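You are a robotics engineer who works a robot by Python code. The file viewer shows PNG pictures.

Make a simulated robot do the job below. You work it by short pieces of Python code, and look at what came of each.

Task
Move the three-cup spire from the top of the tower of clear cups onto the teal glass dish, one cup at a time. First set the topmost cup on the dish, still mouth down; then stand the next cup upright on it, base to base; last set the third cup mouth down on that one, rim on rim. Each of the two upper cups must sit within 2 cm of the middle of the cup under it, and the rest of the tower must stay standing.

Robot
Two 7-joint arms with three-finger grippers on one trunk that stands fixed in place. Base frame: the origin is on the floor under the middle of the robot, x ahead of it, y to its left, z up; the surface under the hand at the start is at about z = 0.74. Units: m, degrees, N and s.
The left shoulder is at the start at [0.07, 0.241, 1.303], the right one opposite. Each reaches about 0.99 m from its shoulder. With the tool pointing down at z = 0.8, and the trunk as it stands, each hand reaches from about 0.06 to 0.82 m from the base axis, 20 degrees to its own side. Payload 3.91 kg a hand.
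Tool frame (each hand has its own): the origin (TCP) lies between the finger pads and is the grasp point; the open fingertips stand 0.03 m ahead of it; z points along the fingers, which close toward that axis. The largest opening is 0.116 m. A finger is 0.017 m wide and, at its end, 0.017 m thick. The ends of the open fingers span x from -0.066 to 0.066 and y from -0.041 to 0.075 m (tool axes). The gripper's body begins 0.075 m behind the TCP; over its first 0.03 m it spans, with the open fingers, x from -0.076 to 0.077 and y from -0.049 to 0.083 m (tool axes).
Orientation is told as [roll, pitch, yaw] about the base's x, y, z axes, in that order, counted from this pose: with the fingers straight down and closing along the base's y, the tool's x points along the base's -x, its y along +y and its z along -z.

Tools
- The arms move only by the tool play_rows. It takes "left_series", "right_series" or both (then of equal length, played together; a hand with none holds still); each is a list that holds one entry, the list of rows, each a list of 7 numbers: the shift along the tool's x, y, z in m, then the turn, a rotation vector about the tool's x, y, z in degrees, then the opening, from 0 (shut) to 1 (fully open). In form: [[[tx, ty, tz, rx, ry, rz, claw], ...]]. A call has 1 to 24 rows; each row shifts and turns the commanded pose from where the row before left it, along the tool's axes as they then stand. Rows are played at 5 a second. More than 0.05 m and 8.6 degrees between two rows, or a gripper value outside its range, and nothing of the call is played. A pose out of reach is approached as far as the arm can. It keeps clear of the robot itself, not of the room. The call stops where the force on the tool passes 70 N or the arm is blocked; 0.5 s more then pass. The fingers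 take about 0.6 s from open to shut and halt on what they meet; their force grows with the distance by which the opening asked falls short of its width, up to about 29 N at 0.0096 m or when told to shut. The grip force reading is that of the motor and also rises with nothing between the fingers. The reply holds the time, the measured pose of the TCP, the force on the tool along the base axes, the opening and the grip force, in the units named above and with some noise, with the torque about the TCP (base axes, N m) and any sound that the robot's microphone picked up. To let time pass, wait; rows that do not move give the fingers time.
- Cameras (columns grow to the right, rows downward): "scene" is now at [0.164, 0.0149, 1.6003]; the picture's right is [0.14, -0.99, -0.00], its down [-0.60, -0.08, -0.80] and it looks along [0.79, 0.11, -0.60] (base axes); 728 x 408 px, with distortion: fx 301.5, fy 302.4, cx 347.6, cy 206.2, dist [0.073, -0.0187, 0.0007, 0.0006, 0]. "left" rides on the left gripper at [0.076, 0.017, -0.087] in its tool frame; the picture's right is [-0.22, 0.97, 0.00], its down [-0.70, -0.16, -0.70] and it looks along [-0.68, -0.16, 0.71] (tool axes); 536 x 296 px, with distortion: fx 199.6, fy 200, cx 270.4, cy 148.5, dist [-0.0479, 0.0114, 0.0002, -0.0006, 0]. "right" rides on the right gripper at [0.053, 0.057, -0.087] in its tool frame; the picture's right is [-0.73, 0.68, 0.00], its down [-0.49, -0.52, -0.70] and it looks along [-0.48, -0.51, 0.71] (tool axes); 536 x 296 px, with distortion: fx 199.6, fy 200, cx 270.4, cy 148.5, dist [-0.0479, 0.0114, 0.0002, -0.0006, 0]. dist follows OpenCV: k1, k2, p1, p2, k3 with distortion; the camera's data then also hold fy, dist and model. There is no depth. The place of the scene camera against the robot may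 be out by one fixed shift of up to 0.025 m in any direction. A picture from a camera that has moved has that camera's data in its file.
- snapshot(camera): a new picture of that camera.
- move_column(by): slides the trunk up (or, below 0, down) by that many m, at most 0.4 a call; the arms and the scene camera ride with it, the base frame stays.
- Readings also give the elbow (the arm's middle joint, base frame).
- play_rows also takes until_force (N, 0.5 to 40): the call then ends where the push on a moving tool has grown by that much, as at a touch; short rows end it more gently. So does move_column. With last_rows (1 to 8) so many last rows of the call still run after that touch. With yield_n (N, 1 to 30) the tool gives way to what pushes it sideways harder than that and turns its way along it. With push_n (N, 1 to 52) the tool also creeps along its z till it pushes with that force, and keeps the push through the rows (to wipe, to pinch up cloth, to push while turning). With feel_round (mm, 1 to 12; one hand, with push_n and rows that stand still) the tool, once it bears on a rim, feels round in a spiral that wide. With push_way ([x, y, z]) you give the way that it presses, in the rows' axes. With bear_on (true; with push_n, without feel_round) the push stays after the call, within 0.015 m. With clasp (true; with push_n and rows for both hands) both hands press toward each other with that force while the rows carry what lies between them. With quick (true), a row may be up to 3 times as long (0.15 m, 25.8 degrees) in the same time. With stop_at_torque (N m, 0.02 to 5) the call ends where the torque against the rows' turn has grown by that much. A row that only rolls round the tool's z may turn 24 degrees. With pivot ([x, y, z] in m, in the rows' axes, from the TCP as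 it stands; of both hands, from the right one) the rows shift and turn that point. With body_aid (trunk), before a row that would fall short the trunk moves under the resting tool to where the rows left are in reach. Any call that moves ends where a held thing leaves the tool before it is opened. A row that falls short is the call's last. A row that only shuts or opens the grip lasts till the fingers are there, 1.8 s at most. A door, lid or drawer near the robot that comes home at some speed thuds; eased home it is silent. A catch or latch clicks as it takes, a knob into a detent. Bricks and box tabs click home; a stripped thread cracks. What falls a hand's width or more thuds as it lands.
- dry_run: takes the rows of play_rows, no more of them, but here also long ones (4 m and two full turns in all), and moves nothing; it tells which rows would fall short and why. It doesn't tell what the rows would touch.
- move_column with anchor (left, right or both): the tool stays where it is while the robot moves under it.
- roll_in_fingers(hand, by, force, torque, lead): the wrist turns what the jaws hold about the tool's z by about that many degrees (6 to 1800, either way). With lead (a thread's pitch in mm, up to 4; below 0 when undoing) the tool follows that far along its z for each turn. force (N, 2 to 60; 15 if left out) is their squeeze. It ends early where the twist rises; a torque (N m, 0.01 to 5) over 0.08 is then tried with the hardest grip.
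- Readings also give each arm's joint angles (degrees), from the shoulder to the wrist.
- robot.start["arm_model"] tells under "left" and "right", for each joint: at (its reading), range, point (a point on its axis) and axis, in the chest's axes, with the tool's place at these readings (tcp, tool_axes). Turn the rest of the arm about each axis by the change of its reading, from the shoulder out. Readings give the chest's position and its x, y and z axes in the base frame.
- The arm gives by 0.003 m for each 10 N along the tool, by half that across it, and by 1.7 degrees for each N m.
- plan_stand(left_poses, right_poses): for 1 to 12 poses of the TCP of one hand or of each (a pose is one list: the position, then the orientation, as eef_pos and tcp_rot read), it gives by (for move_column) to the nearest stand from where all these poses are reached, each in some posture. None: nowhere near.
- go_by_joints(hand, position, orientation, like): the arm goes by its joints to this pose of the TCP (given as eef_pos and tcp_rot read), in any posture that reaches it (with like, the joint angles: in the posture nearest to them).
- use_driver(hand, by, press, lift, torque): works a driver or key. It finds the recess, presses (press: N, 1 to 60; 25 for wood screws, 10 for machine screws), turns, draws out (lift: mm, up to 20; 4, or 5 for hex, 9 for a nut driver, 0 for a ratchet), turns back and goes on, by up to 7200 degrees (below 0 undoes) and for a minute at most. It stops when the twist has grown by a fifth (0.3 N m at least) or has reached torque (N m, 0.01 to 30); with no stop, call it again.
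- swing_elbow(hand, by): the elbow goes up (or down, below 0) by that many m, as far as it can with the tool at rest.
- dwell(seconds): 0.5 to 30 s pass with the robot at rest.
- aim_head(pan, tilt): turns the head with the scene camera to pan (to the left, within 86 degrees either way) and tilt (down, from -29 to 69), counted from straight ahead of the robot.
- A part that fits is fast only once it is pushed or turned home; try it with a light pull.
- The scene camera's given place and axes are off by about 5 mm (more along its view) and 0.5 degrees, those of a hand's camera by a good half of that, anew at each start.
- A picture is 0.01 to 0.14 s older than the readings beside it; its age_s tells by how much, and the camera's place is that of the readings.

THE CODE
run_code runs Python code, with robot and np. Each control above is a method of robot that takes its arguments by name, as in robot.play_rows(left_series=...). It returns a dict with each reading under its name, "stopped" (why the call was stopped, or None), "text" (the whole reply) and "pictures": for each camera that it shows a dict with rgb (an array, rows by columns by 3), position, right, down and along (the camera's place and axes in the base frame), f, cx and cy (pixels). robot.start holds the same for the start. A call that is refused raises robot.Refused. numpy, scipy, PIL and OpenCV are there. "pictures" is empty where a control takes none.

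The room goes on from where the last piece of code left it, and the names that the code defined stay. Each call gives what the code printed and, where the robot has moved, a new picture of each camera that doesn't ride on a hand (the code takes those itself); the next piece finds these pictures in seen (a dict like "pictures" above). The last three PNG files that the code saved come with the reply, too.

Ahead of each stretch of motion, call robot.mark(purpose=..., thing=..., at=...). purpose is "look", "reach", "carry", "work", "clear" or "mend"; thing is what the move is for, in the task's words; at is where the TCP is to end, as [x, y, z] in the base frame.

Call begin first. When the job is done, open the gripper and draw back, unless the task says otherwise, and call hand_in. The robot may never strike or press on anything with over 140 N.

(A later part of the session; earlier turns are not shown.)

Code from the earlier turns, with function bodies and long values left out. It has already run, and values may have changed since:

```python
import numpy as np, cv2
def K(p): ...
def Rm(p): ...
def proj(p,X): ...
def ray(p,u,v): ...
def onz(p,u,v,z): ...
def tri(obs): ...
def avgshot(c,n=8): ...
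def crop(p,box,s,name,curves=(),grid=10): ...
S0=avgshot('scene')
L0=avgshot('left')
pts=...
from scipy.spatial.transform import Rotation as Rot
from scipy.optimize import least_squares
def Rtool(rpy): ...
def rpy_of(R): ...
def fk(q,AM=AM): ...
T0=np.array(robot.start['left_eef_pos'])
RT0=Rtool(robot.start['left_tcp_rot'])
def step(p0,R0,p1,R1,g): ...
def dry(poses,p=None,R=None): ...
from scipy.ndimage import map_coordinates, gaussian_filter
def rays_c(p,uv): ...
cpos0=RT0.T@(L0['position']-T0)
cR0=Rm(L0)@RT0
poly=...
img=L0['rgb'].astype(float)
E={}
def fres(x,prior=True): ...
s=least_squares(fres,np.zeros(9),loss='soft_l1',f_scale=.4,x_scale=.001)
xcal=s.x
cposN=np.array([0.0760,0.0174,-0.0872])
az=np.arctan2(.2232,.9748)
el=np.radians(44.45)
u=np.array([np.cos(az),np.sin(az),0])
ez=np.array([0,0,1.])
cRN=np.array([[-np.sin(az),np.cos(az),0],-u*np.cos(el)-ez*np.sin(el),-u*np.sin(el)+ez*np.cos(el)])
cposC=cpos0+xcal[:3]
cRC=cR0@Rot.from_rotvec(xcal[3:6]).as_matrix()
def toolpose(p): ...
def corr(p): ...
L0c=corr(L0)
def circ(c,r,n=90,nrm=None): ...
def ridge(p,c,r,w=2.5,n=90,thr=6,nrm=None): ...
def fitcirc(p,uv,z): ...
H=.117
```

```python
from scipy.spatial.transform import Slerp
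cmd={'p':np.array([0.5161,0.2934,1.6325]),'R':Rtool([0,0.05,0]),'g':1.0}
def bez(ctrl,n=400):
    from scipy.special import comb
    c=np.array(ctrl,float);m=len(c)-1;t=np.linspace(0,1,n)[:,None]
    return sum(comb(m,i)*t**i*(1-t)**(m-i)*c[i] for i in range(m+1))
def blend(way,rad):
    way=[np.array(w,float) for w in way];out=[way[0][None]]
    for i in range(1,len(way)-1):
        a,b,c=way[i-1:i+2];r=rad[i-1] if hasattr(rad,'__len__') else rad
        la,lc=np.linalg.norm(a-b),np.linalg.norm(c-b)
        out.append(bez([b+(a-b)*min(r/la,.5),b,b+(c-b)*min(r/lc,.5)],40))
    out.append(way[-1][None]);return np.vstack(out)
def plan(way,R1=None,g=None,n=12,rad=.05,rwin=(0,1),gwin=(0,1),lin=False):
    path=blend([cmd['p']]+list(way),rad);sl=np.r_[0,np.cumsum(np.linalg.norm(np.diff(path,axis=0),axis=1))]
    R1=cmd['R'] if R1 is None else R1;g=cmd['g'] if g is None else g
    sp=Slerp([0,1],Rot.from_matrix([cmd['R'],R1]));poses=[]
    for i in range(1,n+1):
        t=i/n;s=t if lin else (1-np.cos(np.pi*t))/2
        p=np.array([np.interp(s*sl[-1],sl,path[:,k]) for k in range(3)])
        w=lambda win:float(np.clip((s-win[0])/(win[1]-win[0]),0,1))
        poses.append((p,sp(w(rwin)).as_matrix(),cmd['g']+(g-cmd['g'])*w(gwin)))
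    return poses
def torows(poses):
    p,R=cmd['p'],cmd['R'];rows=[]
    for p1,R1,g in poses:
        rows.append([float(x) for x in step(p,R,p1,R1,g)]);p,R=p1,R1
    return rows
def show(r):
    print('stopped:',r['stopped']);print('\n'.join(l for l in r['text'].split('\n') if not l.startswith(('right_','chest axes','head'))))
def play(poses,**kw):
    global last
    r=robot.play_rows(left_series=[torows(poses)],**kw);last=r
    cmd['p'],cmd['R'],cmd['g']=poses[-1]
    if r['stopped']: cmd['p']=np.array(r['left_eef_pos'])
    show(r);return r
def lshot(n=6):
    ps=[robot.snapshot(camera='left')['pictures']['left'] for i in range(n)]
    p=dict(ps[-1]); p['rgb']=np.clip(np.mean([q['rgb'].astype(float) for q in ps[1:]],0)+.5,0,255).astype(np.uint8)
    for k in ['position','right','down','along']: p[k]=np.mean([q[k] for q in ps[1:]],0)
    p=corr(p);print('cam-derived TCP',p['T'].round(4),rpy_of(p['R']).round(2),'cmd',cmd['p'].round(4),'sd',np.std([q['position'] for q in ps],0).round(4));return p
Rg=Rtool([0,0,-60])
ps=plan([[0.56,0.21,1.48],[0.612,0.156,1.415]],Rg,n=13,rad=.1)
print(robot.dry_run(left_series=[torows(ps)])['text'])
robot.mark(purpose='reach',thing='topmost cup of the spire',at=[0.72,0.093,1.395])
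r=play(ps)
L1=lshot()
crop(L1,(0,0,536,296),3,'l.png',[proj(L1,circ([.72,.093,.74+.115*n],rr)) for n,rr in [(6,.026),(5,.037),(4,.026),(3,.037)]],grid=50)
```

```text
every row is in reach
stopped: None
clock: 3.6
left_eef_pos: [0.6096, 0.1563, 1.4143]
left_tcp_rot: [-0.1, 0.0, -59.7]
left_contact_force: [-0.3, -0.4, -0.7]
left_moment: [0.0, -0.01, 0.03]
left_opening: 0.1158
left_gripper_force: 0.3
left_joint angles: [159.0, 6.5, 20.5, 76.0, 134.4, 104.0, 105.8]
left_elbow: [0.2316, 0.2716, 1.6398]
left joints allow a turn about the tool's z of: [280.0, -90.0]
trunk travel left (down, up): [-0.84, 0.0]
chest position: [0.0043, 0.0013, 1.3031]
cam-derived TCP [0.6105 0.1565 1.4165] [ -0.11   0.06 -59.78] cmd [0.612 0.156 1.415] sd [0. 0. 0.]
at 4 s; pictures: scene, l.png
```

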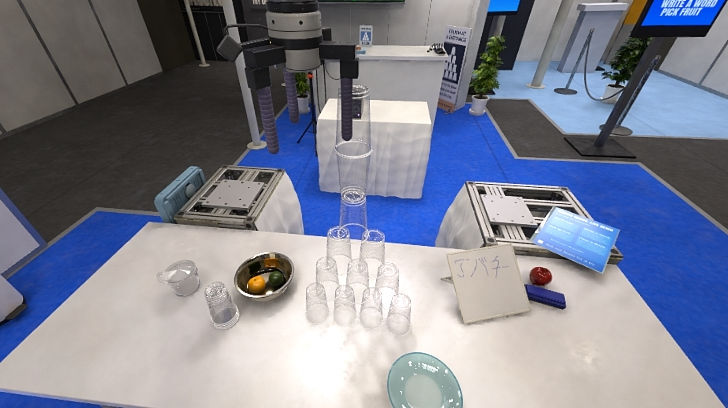

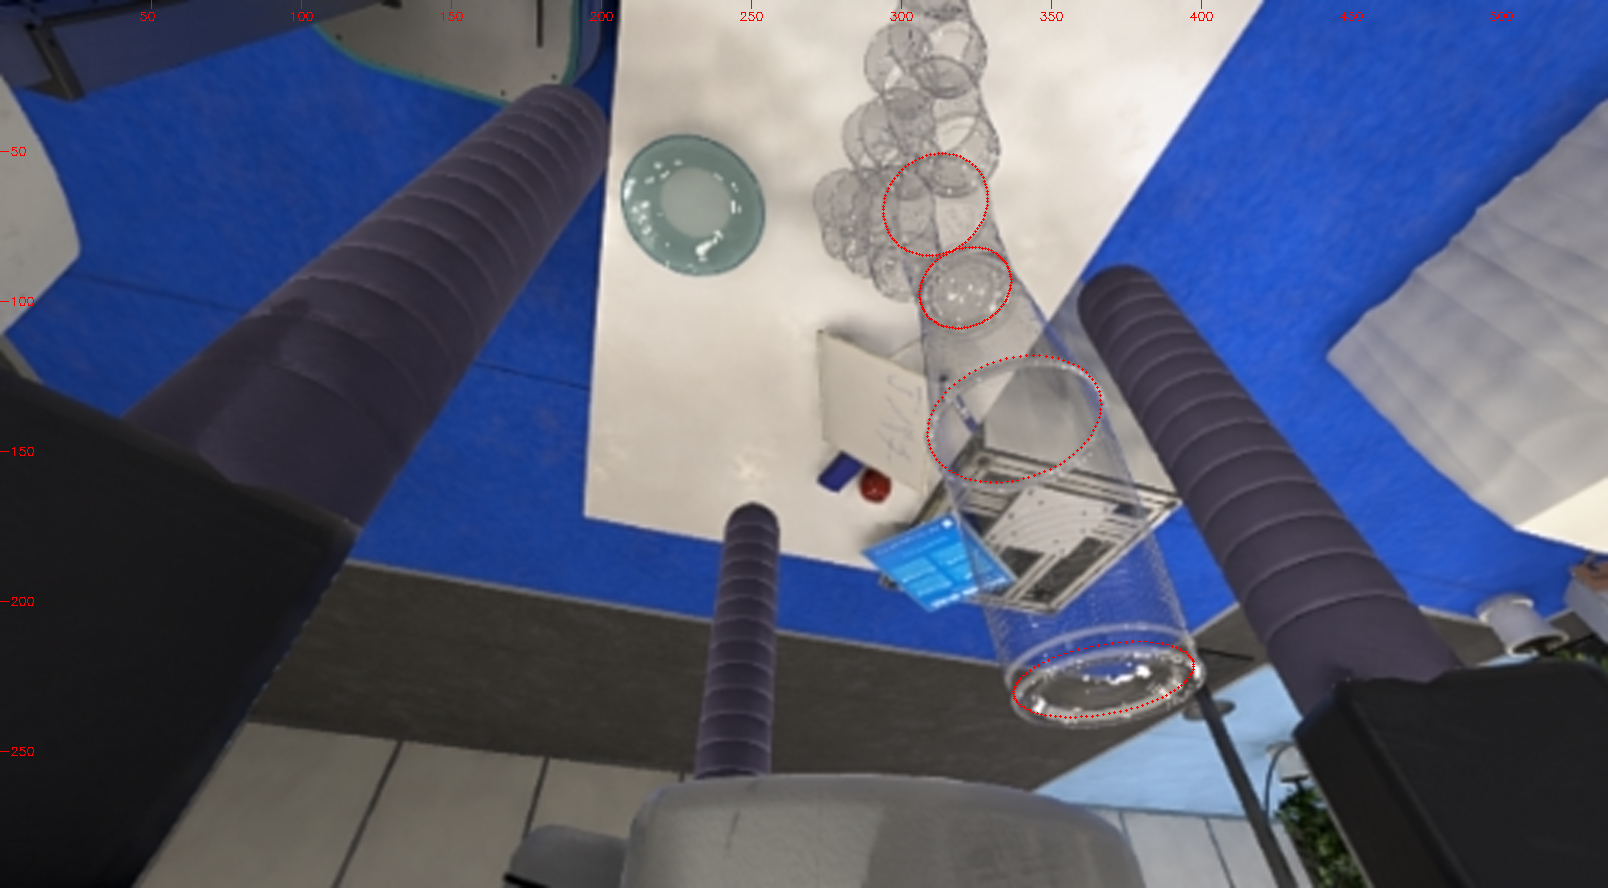

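```python
def circ_res(p,uv,c,r):
    d=rays_c(p,uv)@Rm(p);X=p['position']+d*((c[2]-p['position'][2])/d[:,2])[:,None]
    v=X[:,:2]-c[:2];v/=np.linalg.norm(v,axis=1)[:,None]
    A=np.c_[c[:2]+v*r,np.full(len(v),c[2])];B=A+np.c_[-v[:,1],v[:,0],0*v[:,0]]*1e-4
    a,b=proj(p,A),proj(p,B);t=b-a;t/=np.linalg.norm(t,axis=1)[:,None]
    return (uv-a)[:,0]*t[:,1]-(uv-a)[:,1]*t[:,0]
def fitmulti(obs,c,r):
    s=least_squares(lambda x:np.concatenate([circ_res(p,uv,x[:3],x[3]) for p,uv in obs]),np.r_[c,r],loss='soft_l1',f_scale=.3,x_scale=.001)
    return s.x.round(4),np.median(np.abs(s.fun)).round(2)
e0=ridge(L0c,[.7158,.0964,1.325],.0363);e1=ridge(L1,[.72,.093,1.315],.037,w=3)
print('rim',fitmulti([(L0c,e0),(L1,e1)],[.72,.093,1.315],.037))
crop(L1,(290,70,420,250),7,'l.png',[e1])
crop(L1,(200,38,265,100),12,'l2.png')
```

```text
rim (array([0.7214, 0.0917, 1.3164, 0.0371]), np.float64(0.14))
at 4 s; pictures: l.png, l2.png
```

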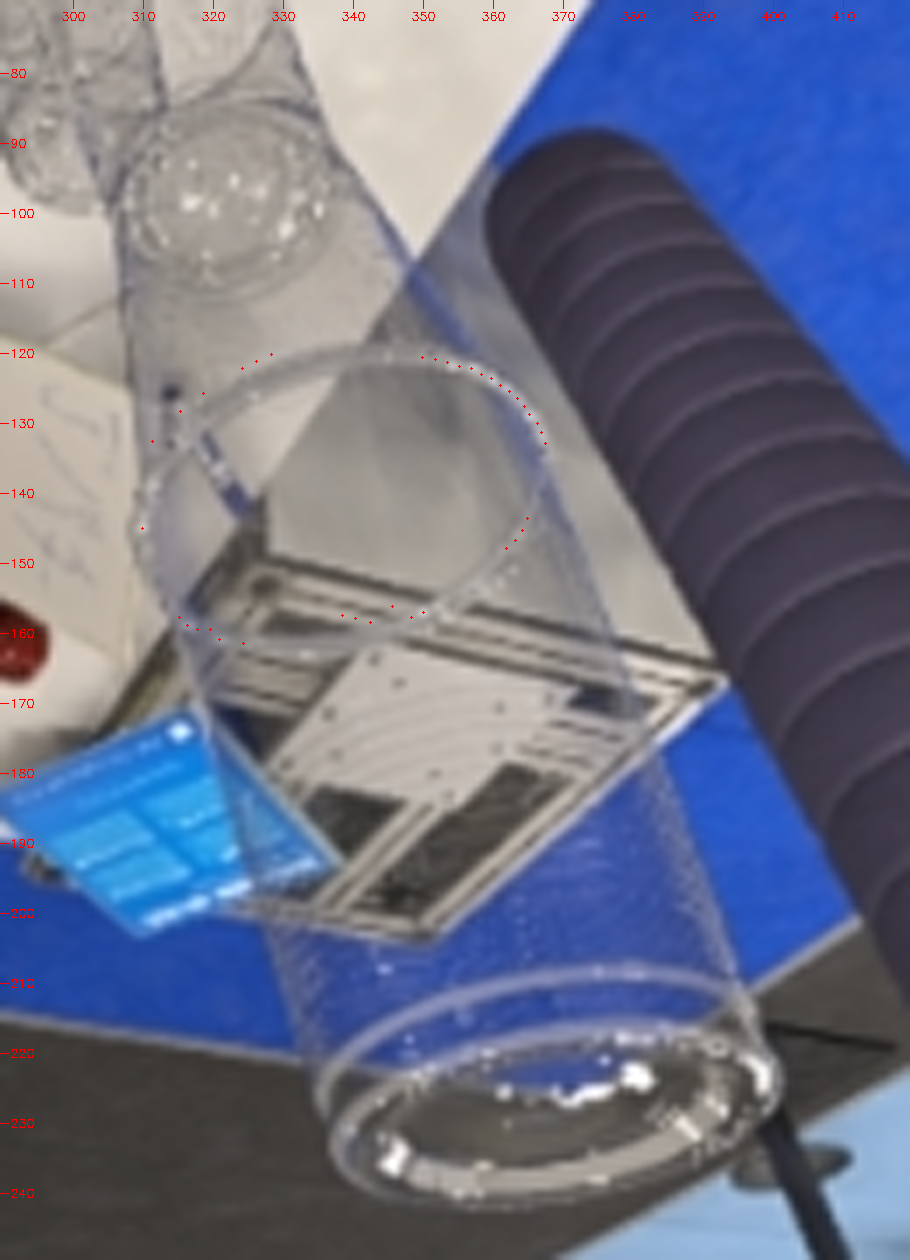

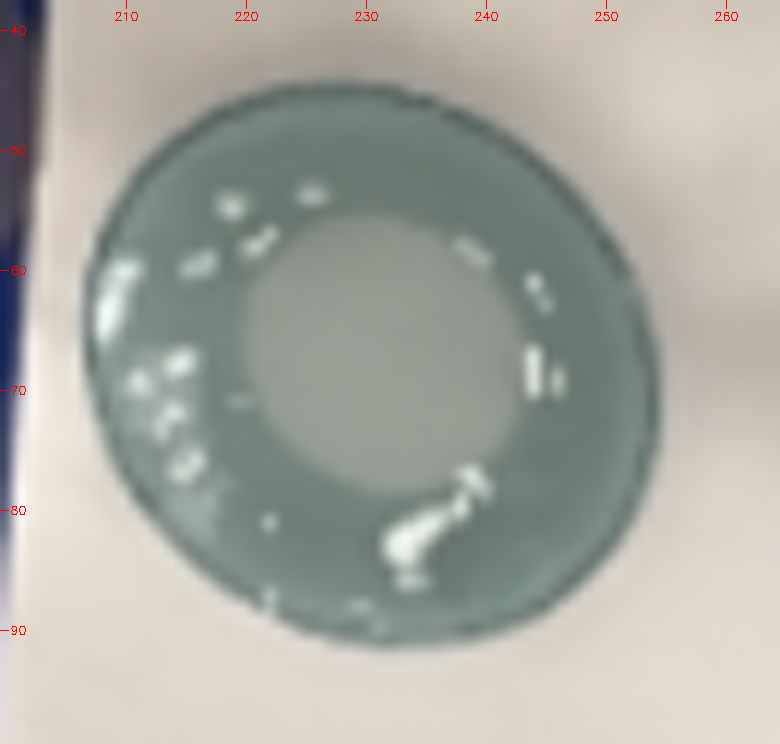

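```python
def uncrop(pl,box,s): return (np.array(pl,float)+.5)/s-.5+np.array(box[:2])
b=(290,70)
rim1=uncrop([(143,528),(152,487),(200,425),(260,385),(330,361),(392,355),(460,366),(510,391),(540,430),(543,470),(527,517),(490,565),(430,610),(370,636),(305,648),(240,643),(185,620),(152,577)],b,7)
print('rim',fitmulti([(L0c,e0[::4]),(L1,rim1)],[.72,.093,1.315],.037))
ring1=uncrop([(322,1095),(340,1065),(400,1022),(470,994),(540,977),(610,971),(680,977),(730,995),(752,1020),(326,1122)],b,7)
ring0=uncrop([(92,1065),(110,1033),(140,1017),(175,1014),(215,1024),(250,1045),(275,1073),(287,1105),(95,1100)],(180,25),8)
print('ring',fitmulti([(L0c,ring0),(L1,ring1)],[.72,.093,1.425],.028))
def edge(p,c,r,w=3,n=90,fn=None,thr=1):
    g=fn(p['rgb'].astype(np.float32));uv=proj(p,circ(c,r,n));t=np.roll(uv,-1,0)-np.roll(uv,1,0);t/=np.linalg.norm(t,axis=1)[:,None];N=np.c_[t[:,1],-t[:,0]]
    if ((uv-uv.mean(0))*N).sum()<0:N=-N
    ss=np.arange(-w,w+.01,.1);out=[]
    for a,nn in zip(uv,N):
        q=a+ss[:,None]*nn
        if q.min()<0 or q[:,0].max()>g.shape[1]-1 or q[:,1].max()>g.shape[0]-1: continue
        f=lambda g:cv2.remap(g,q[:,0].astype(np.float32)[None],q[:,1].astype(np.float32)[None],cv2.INTER_CUBIC)[0]
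        if f(p['rgb'][...,1].astype(np.float32)).min()<70: continue
        v=np.gradient(gaussian_filter(f(g),5))*10;i=np.argmax(v)
        if 2<i<len(ss)-3 and v[i]>thr: out.append(q[i])
    return np.array(out)
print(tri([(L0c,181,20),(L1,231.5,67)]))
fn=lambda a:a[...,0]-a[...,1]
c=onz(L1,231.5,67,.745);print(c)
ei=[(p,edge(p,c,.045,fn=fn)) for p in (L0c,L1)]
print('inner',fitmulti(ei,c,.045),[fitcirc(p,e,.745) for p,e in ei])
eo=[(p,edge(p,c+[0,0,.02],.088,fn=lambda a:a[...,0].copy(),thr=8)) for p in (L0c,L1)]
print('outer',fitmulti(eo,c,.088))
crop(L1,(200,38,265,100),12,'l2.png',[ei[1][1],eo[1][1]])
crop(L0c,(140,0,220,60),10,'l0.png',[ei[0][1],eo[0][1]])
```

```text
rim (array([0.7216, 0.0917, 1.3166, 0.0369]), np.float64(0.11))
ring (array([0.7251, 0.0881, 1.4234, 0.0281]), np.float64(0.2))
(array([ 0.53405244, -0.09697772,  0.76494268]), [np.float64(0.00036770731030696745), np.float64(0.0003677073103069485)])
[ 0.53271138 -0.1063083   0.745     ]
inner (array([ 0.5329, -0.154 ,  0.6687,  0.0453]), np.float64(0.37)) [(array([ 0.52562301, -0.11567957,  0.04262912]), np.float64(0.0011377239222577426), 17), (array([ 18.06244135, -33.32876616,  37.50925518]), np.float64(0.0001295455081233854), 4)]
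outer (array([ 0.5329, -0.1085,  0.7659,  0.0912]), np.float64(0.09))
at 4 s; pictures: l2.png, l0.png
```

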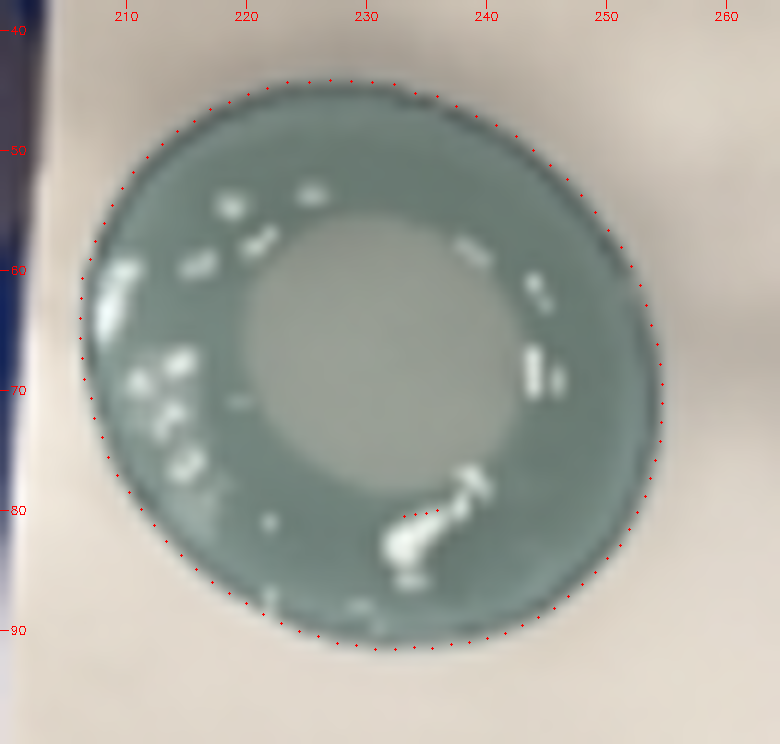

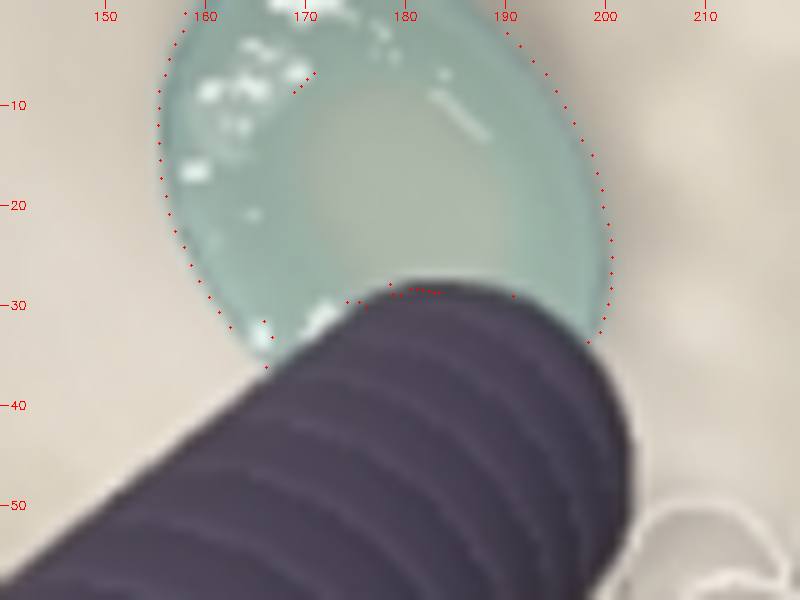

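```python
ps=plan([[0.66,0.1275,1.397],[0.7228,0.0910,1.397]],n=10,rad=.04)
print(robot.dry_run(left_series=[torows(ps)])['text'])
robot.mark(purpose='reach',thing='topmost cup of the spire',at=[0.7228,0.091,1.397])
r=play(ps)
L2=lshot()
crop(L2,(120,40,420,296),5,'l.png',[proj(L2,circ([.7216,.0917,z],rr)) for z,rr in [(1.425,.0276),(1.3166,.037),(1.2,.026)]],grid=20)
```

```text
every row is in reach
stopped: None
clock: 6.6
left_eef_pos: [0.722, 0.0907, 1.3957]
left_tcp_rot: [-0.1, 0.0, -59.7]
left_contact_force: [-0.7, 0.5, -0.3]
left_moment: [0.01, 0.01, 0.03]
left_opening: 0.1158
left_gripper_force: 0.1
left_joint angles: [136.1, -5.0, 20.3, 40.0, 129.0, 119.2, 96.7]
left_elbow: [0.3463, 0.1953, 1.5477]
left joints allow a turn about the tool's z of: [270.0, -80.0]
trunk travel left (down, up): [-0.84, 0.0]
chest position: [0.0042, -0.0018, 1.3032]
cam-derived TCP [0.7214 0.0913 1.398 ] [-3.000e-02  2.000e-02 -5.973e+01] cmd [0.7228 0.091  1.397 ] sd [0. 0. 0.]
at 7 s; pictures: scene, l.png
```

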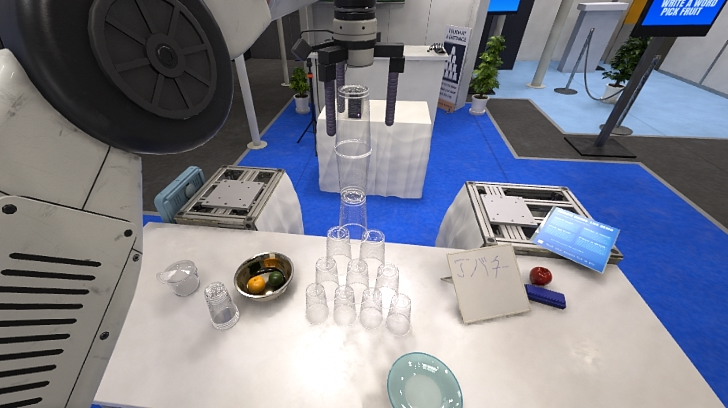

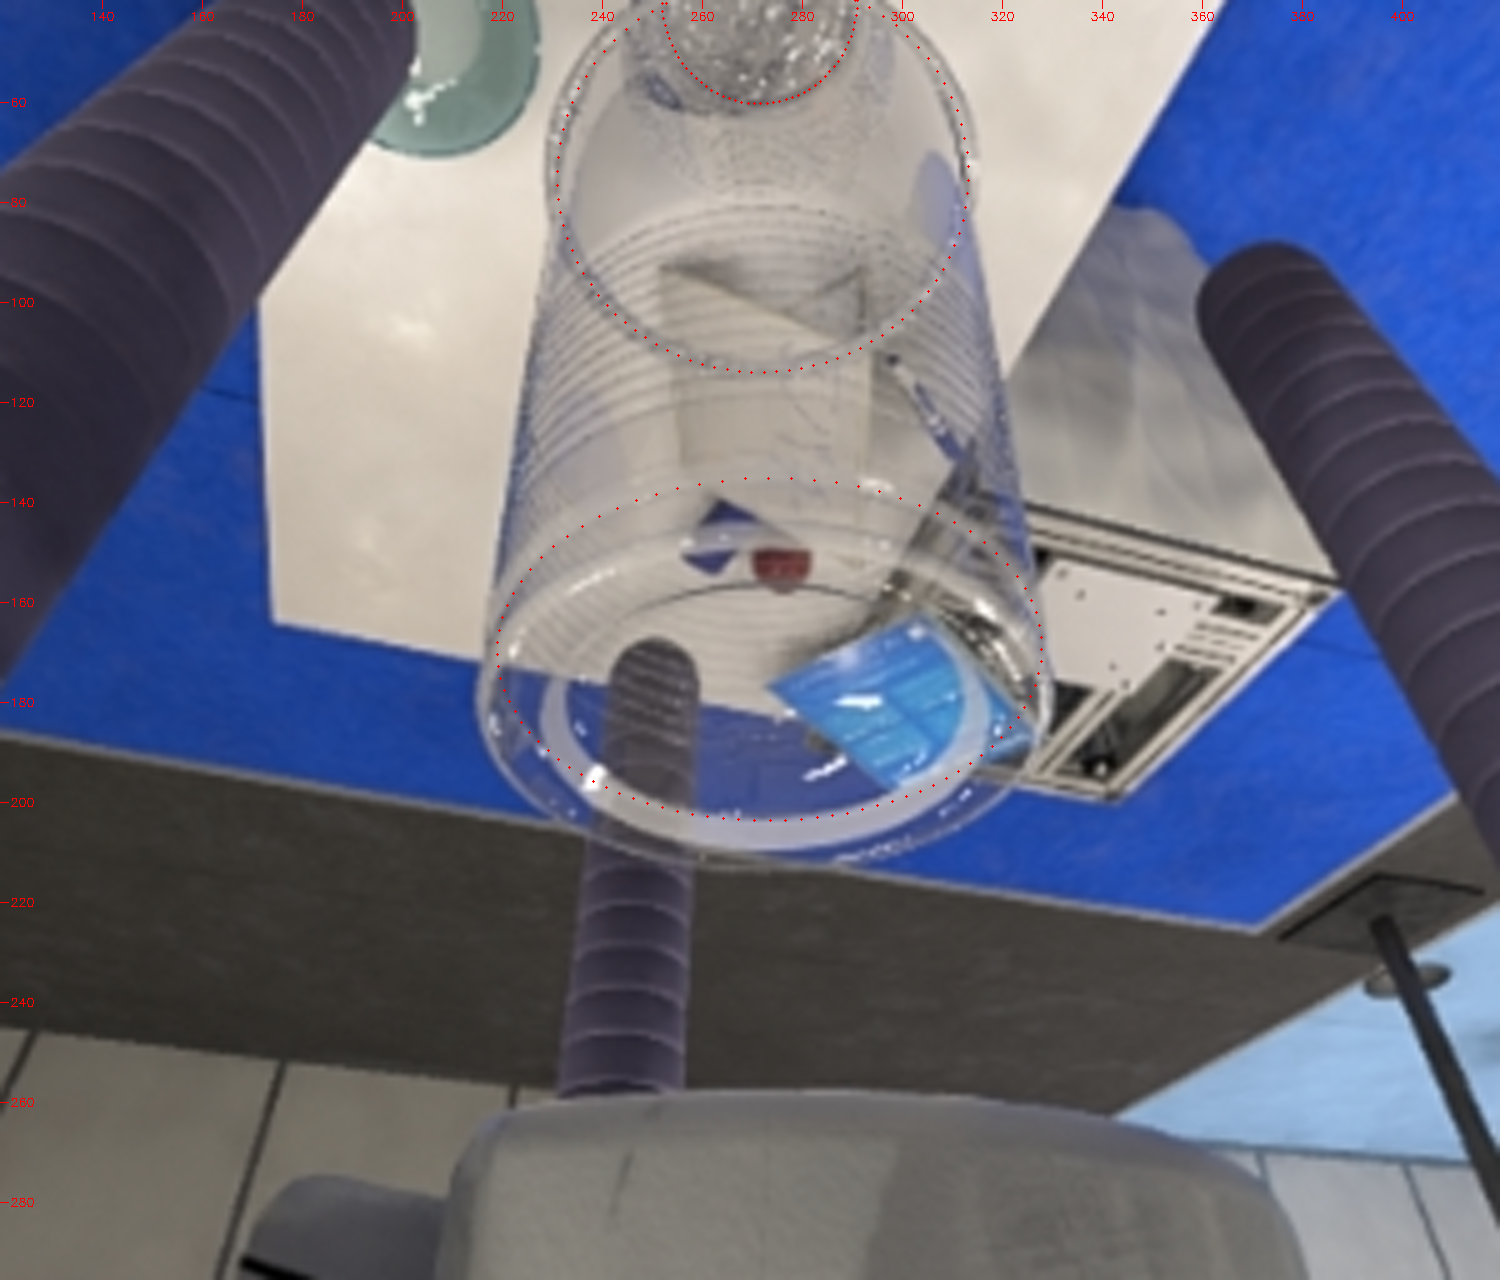

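```python
def grip(ws,p1=None,nmove=3):
    p0=cmd['p'].copy();p1=p0 if p1 is None else np.array(p1,float)
    return [(p0+(p1-p0)*min(1,(i+1)/nmove),cmd['R'],min(1,w/.116)) for i,w in enumerate(ws)]
r=play(grip([.1,.085,.074,.0705,.0672,.064,.0607]))
L3=lshot()
crop(L3,(170,10,370,230),5,'l.png',[proj(L3,circ([.7216,.0917,z],rr)) for z,rr in [(1.425,.0276),(1.3166,.037),(1.2,.026)]],grid=20)
```

```text
stopped: None
clock: 9.0
left_eef_pos: [0.7216, 0.0902, 1.396]
left_tcp_rot: [0.1, 0.2, -59.7]
left_contact_force: [-1.1, -1.2, 0.1]
left_mean force: [-0.24, -0.07, 0.02]
left_moment: [0.0, 0.01, 0.03]
left_opening: 0.0626
left_gripper_force: 6.4
left_joint angles: [136.2, -5.1, 20.3, 40.0, 128.8, 119.3, 96.7]
left_elbow: [0.3475, 0.1993, 1.5486]
left joints allow a turn about the tool's z of: [270.0, -80.0]
trunk travel left (down, up): [-0.84, 0.0]
chest position: [0.004, -0.0017, 1.3032]
cam-derived TCP [0.7216 0.0901 1.3985] [  0.1    0.18 -59.82] cmd [0.7228 0.091  1.397 ] sd [0. 0. 0.]
at 9 s; pictures: scene, l.png
```

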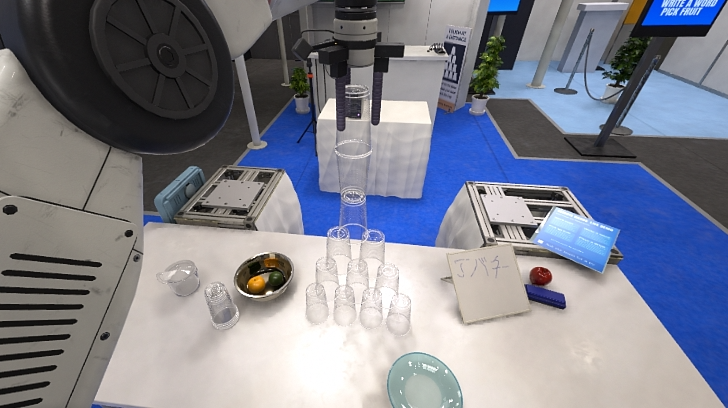

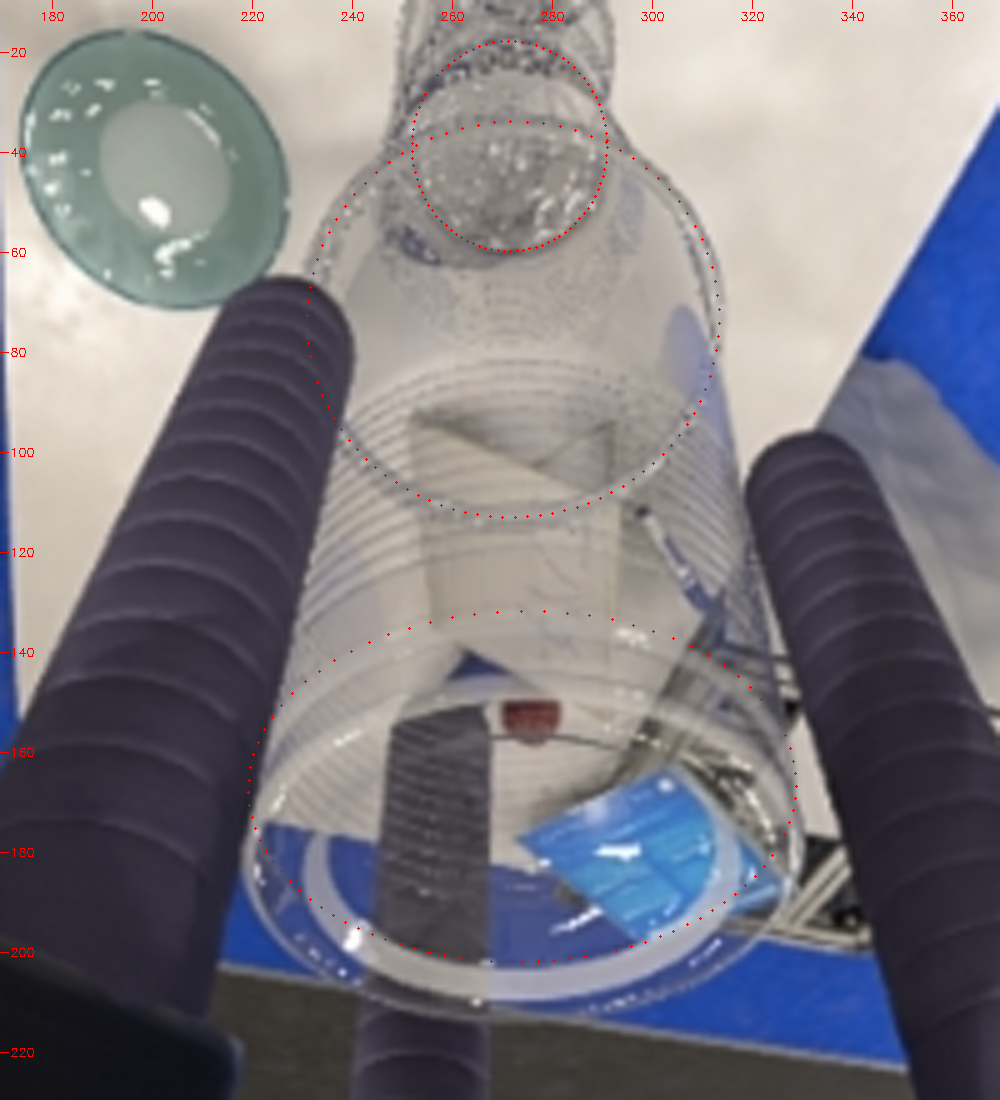

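```python
def plan2(way,acc,dec,vmax=.047,rad=.05,R1=None,g=None,rwin=(0,1),gwin=(0,1)):
    path=blend([cmd['p']]+list(way),rad);sl=np.r_[0,np.cumsum(np.linalg.norm(np.diff(path,axis=0),axis=1))]
    L=sl[-1];m=max(0,int(np.ceil((L-sum(acc)-sum(dec))/vmax)))
    st=np.array(list(acc)+[vmax]*m+list(dec));ss=np.cumsum(st)/st.sum()
    R1=cmd['R'] if R1 is None else R1;g=cmd['g'] if g is None else g
    sp=Slerp([0,1],Rot.from_matrix([cmd['R'],R1]));poses=[]
    for s in ss:
        p=np.array([np.interp(s*L,sl,path[:,k]) for k in range(3)])
        w=lambda win:float(np.clip((s-win[0])/(win[1]-win[0]),0,1))
        poses.append((p,sp(w(rwin)).as_matrix(),cmd['g']+(g-cmd['g'])*w(gwin)))
    return poses
ps=plan2([[0.7228,0.091,1.419],[0.585,0.03,1.43],[0.534,-0.108,1.02],[0.534,-0.108,0.86]],[.004,.008,.01,.016,.028,.04],[.038,.025,.012,.004],vmax=.049,rad=[.008,.06,.08])
print(len(ps));print(np.array([p[0] for p in ps]).round(3))
t=robot.dry_run(left_series=[torows(ps)[:24]])['text'];print(t)
if len(ps)<=24 and t.startswith('every'):
    robot.mark(purpose='carry',thing='topmost cup onto the teal glass dish',at=[0.534,-0.108,0.828])
    r=play(ps)
    L4=lshot()
    crop(L4,(170,0,370,230),5,'l.png',[proj(L4,circ([.533,-.108,z],rr)) for z,rr in [(.765,.091),(.745,.045)]],grid=20)
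```

```text
22
[[ 7.230e-01  9.100e-02  1.401e+00]
 [ 7.230e-01  9.100e-02  1.409e+00]
 [ 7.210e-01  9.000e-02  1.418e+00]
 [ 7.070e-01  8.400e-02  1.420e+00]
 [ 6.820e-01  7.300e-02  1.422e+00]
 [ 6.470e-01  5.700e-02  1.425e+00]
 [ 6.050e-01  3.700e-02  1.420e+00]
 [ 5.810e-01  1.600e-02  1.387e+00]
 [ 5.740e-01  1.000e-03  1.343e+00]
 [ 5.690e-01 -1.400e-02  1.299e+00]
 [ 5.630e-01 -2.900e-02  1.254e+00]
 [ 5.580e-01 -4.400e-02  1.210e+00]
 [ 5.520e-01 -5.900e-02  1.165e+00]
 [ 5.470e-01 -7.400e-02  1.121e+00]
 [ 5.410e-01 -8.900e-02  1.076e+00]
 [ 5.370e-01 -1.000e-01  1.030e+00]
 [ 5.350e-01 -1.060e-01  9.830e-01]
 [ 5.340e-01 -1.080e-01  9.360e-01]
 [ 5.340e-01 -1.080e-01  9.000e-01]
 [ 5.340e-01 -1.080e-01  8.750e-01]
 [ 5.340e-01 -1.080e-01  8.640e-01]
 [ 5.340e-01 -1.080e-01  8.600e-01]]
every row is in reach
stopped: None
clock: 14.5
left_eef_pos: [0.5322, -0.1073, 0.8615]
left_tcp_rot: [0.1, 0.2, -59.7]
left_contact_force: [0.0, 0.1, -0.3]
left_moment: [0.02, -0.02, 0.02]
left_opening: 0.0616
left_gripper_force: 3.2
left_joint angles: [110.9, -20.9, 28.8, 82.6, 132.0, 39.5, 172.4]
left_elbow: [0.4005, 0.0938, 1.397]
left joints allow a turn about the tool's z of: [350.0, 0.0]
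trunk travel left (down, up): [-0.84, 0.0]
chest position: [0.0043, -0.002, 1.3017]
cam-derived TCP [ 0.5336 -0.1093  0.8616] [  0.15   0.32 -59.73] cmd [ 0.534 -0.108  0.86 ] sd [0. 0. 0.]
at 15 s; pictures: scene, l.png
```

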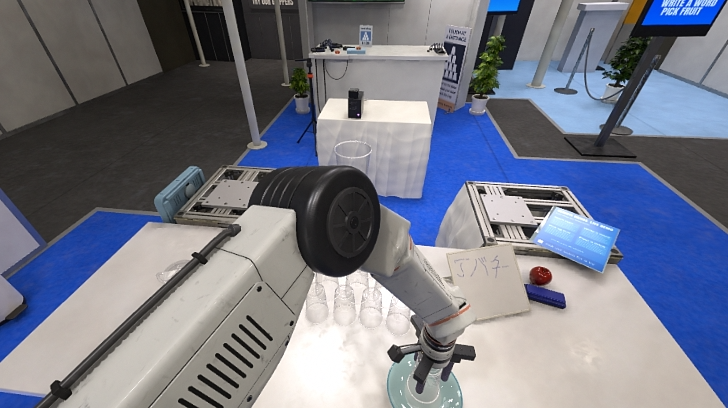

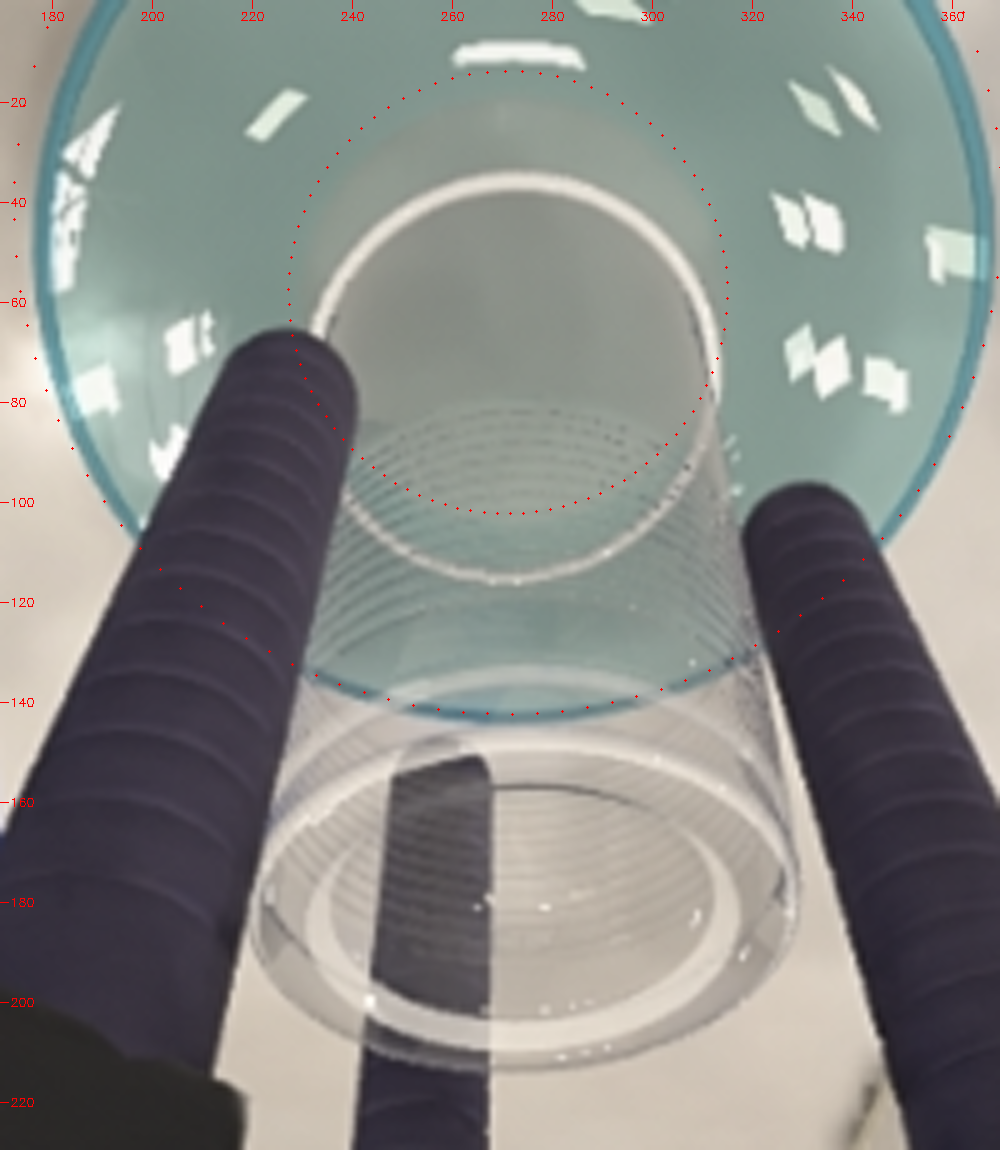

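```python
fr=lambda a:a[...,0].copy()
eo=[(p,edge(p,[.533,-.108,.765],.0905,w=w,fn=fr,thr=8)) for p,w in ((L0c,3),(L1,3),(L3,3),(L4,6))]
print('outer',fitmulti(eo,[.533,-.108,.765],.09))
print([fitcirc(L4,eo[3][1],z) for z in (.76,.765,.77)])
def intool(p):
    q=dict(p);F=np.diag([-1.,1,-1]);q['position']=F@cposC;q['right'],q['down'],q['along']=cRC@F;return q
q=intool(L4);e=ridge(q,[0,0,-.081],.036,w=4,thr=15)
for z in (-.079,-.081,-.083,-.085):print(z,fitcirc(q,e,z))
ringp=uncrop([(278,808),(320,760),(380,716),(450,686),(525,675),(600,687),(670,715),(730,760),(770,808)],(170,0),5)
for z in (.025,.0265,.028):print(z,fitcirc(q,ringp,z))
crop(L4,(170,0,380,230),5,'l.png',[e,eo[3][1]],grid=20)
```

```text
outer (array([ 0.5347, -0.1111,  0.7636,  0.0911]), np.float64(0.28))
[(array([ 0.53603182, -0.11396476,  0.09258756]), np.float64(0.00012091960451636463), 52), (array([ 0.53530571, -0.11182178,  0.09018075]), np.float64(0.00011773207819632675), 52), (array([ 0.53457961, -0.10967878,  0.08777394]), np.float64(0.00011454538139253623), 52)]
-0.079 (array([-5.94268400e-04,  7.41968395e-05,  3.66605402e-02]), np.float64(0.00044634446942205114), 78)
-0.081 (array([ 0.00035006, -0.00013074,  0.03709419]), np.float64(0.0004519304202186686), 78)
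-0.083 (array([ 0.00129439, -0.00033568,  0.03752785]), np.float64(0.0004575199187037797), 78)
-0.085 (array([ 0.00223872, -0.00054062,  0.03796151]), np.float64(0.00046307394667208235), 78)
0.025 (array([-0.00013329,  0.00074316,  0.02547012]), np.float64(0.00039757374519606634), 9)
0.0265 (array([-0.00198654,  0.00112688,  0.02488013]), np.float64(0.0003880522571183889), 9)
0.028 (array([-0.00383966,  0.00151058,  0.02429032]), np.float64(0.000378576605912246), 9)
at 15 s; pictures: l.png
```

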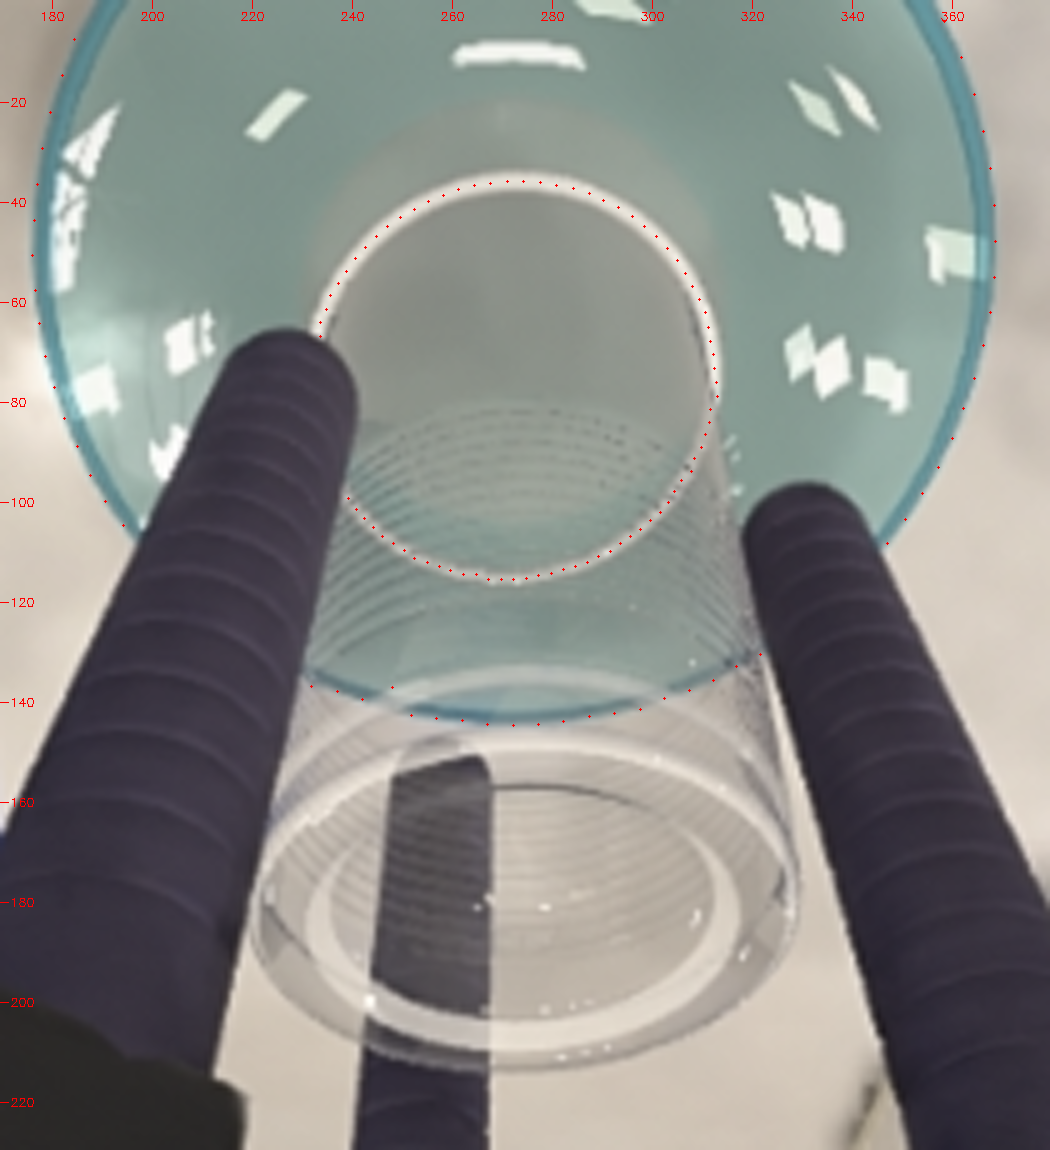

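```python
def lower(xy,zs,R1=None,nm=4):
    p0=cmd['p'].copy();R1=cmd['R'] if R1 is None else R1;sp=Slerp([0,1],Rot.from_matrix([cmd['R'],R1]));out=[]
    for i,z in enumerate(zs):
        w=min(1,(i+1)/nm);out.append((np.r_[p0[:2]+(np.array(xy)-p0[:2])*w,z],sp(w).as_matrix(),cmd['g']))
    return out
Rd=Rtool([0,0,-68])
ps=lower([.5355,-.1105],[.856,.8515,.847,.8425,.838,.8345,.832,.830,.8285,.827,.8255,.824,.8225,.821],Rd)
print(robot.dry_run(left_series=[torows(ps)])['text'])
r=play(ps,until_force=2)
L5=lshot()
crop(L5,(150,0,400,230),4,'l.png',[proj(L5,circ([.5353,-.1118,z],rr)) for z,rr in [(.765,.0902),(.746,.037)]],grid=20)
```

```text
every row is in reach
stopped: stopped in row 14 (left hand): the force on the tool changed by as much as was asked; the commanded pose now lies on the row's line, as far along as the tool got
clock: 17.8
left_eef_pos: [0.5345, -0.1103, 0.8246]
left_tcp_rot: [0.2, 0.2, -67.8]
left_contact_force: [0.9, 0.7, -0.3]
left_moment: [0.01, 0.02, 0.01]
left_opening: 0.0616
left_gripper_force: 3.3
left_joint angles: [105.1, -21.6, 27.4, 78.4, 128.6, 38.9, 166.3]
left_elbow: [0.4043, 0.0919, 1.3626]
left joints allow a turn about the tool's z of: [340.0, 0.0]
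trunk travel left (down, up): [-0.84, 0.0]
chest position: [0.0043, -0.002, 1.3017]
stopped in row 14 (left hand): the force on the tool changed by as much as was asked; the commanded pose now lies on the row's line, as far along as the tool got
cam-derived TCP [ 0.5347 -0.1114  0.825 ] [  0.3   0.2 -67.8] cmd [ 0.5345 -0.1103  0.8246] sd [0. 0. 0.]
at 18 s; pictures: scene, l.png
```

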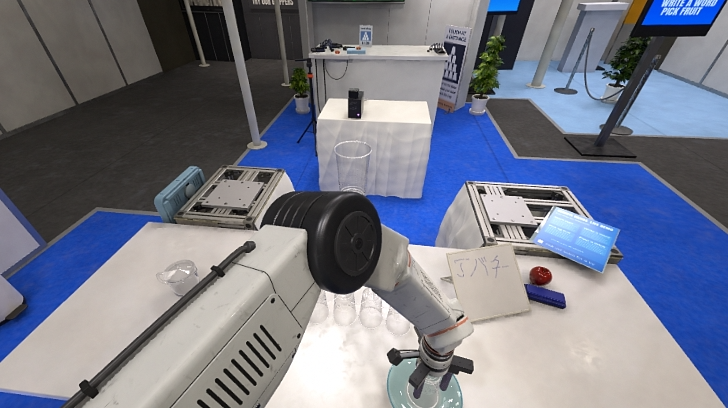

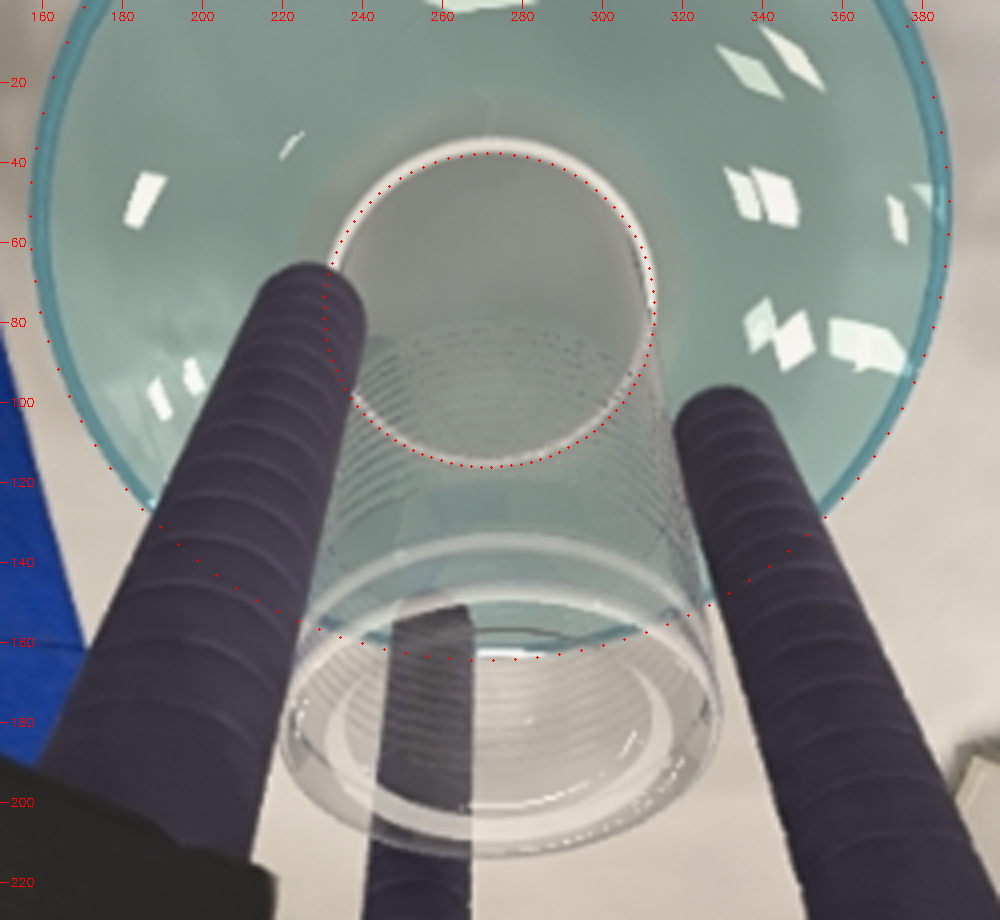

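```python
cmd['p']=np.array([.5355,-.1105,.824])
robot.mark(purpose='clear',thing='topmost cup on the dish',at=[0.5355,-0.1105,0.90])
ps=grip([.0642,.070,.085])+[(np.array([.5355,-.1105,z]),cmd['R'],g) for z,g in [(.83,.9),(.848,1),(.868,1),(.878,1)]]
r=play(ps)
L6=lshot()
crop(L6,(200,0,350,160),6,'l6.png',[proj(L6,circ([.535,-.1116,z],rr)) for z,rr in [(.744,.037),(.851,.028)]],grid=20)
Rg2=Rtool([0,0,-68])
ps=plan2([[.5355,-.1105,.97],[0.58,0.02,1.39],[0.7225,0.0915,1.375],[0.7225,0.0915,1.308]],[.015,.035],[.04,.032,.025,.02,.016,.012,.008,.003],vmax=.049,rad=[.05,.05,.022])
t=robot.dry_run(left_series=[torows(ps)[:24]])['text'];print(len(ps),t)
if len(ps)<=24 and t.startswith('every') and not r['stopped']:
    robot.mark(purpose='reach',thing='second (upright) cup of the spire',at=[0.7225,0.0915,1.308])
    r=play(ps)
    L7=lshot()
    crop(L7,(170,0,370,230),5,'l7.png',[proj(L7,circ([.7216,.0917,z],rr)) for z,rr in [(1.315,.037),(1.208,.028)]],grid=20)
```

```text
stopped: None
clock: 19.8
left_eef_pos: [0.534, -0.1102, 0.8782]
left_tcp_rot: [0.1, 0.1, -67.9]
left_contact_force: [0.0, 0.2, 0.5]
left_moment: [0.0, -0.01, -0.02]
left_opening: 0.116
left_gripper_force: 0.2
left_joint angles: [112.1, -19.1, 31.3, 83.4, 128.9, 41.7, 165.2]
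left_elbow: [0.3974, 0.1042, 1.4077]
left joints allow a turn about the tool's z of: [340.0, -10.0]
trunk travel left (down, up): [-0.84, 0.0]
chest position: [0.0041, -0.0018, 1.3017]
cam-derived TCP [ 0.5347 -0.1118  0.8774] [ 4.000e-02  2.100e-01 -6.791e+01] cmd [ 0.5355 -0.1105  0.878 ] sd [0. 0. 0.]
21 every row is in reach
stopped: None
clock: 24.8
left_eef_pos: [0.72, 0.0901, 1.3077]
left_tcp_rot: [0.0, 0.1, -67.9]
left_contact_force: [0.4, 0.2, 1.0]
left_moment: [0.01, 0.03, 0.01]
left_opening: 0.116
left_gripper_force: 0.1
left_joint angles: [133.6, 4.1, 35.2, 55.8, 120.4, 103.0, 106.0]
left_elbow: [0.357, 0.245, 1.5397]
left joints allow a turn about the tool's z of: [280.0, -70.0]
trunk travel left (down, up): [-0.84, 0.0]
chest position: [0.0053, 0.0, 1.3022]
cam-derived TCP [0.7202 0.091  1.3082] [-5.000e-02  1.800e-01 -6.782e+01] cmd [0.7225 0.0915 1.308 ] sd [0. 0. 0.]
at 25 s; pictures: scene, l6.png, l7.png
```

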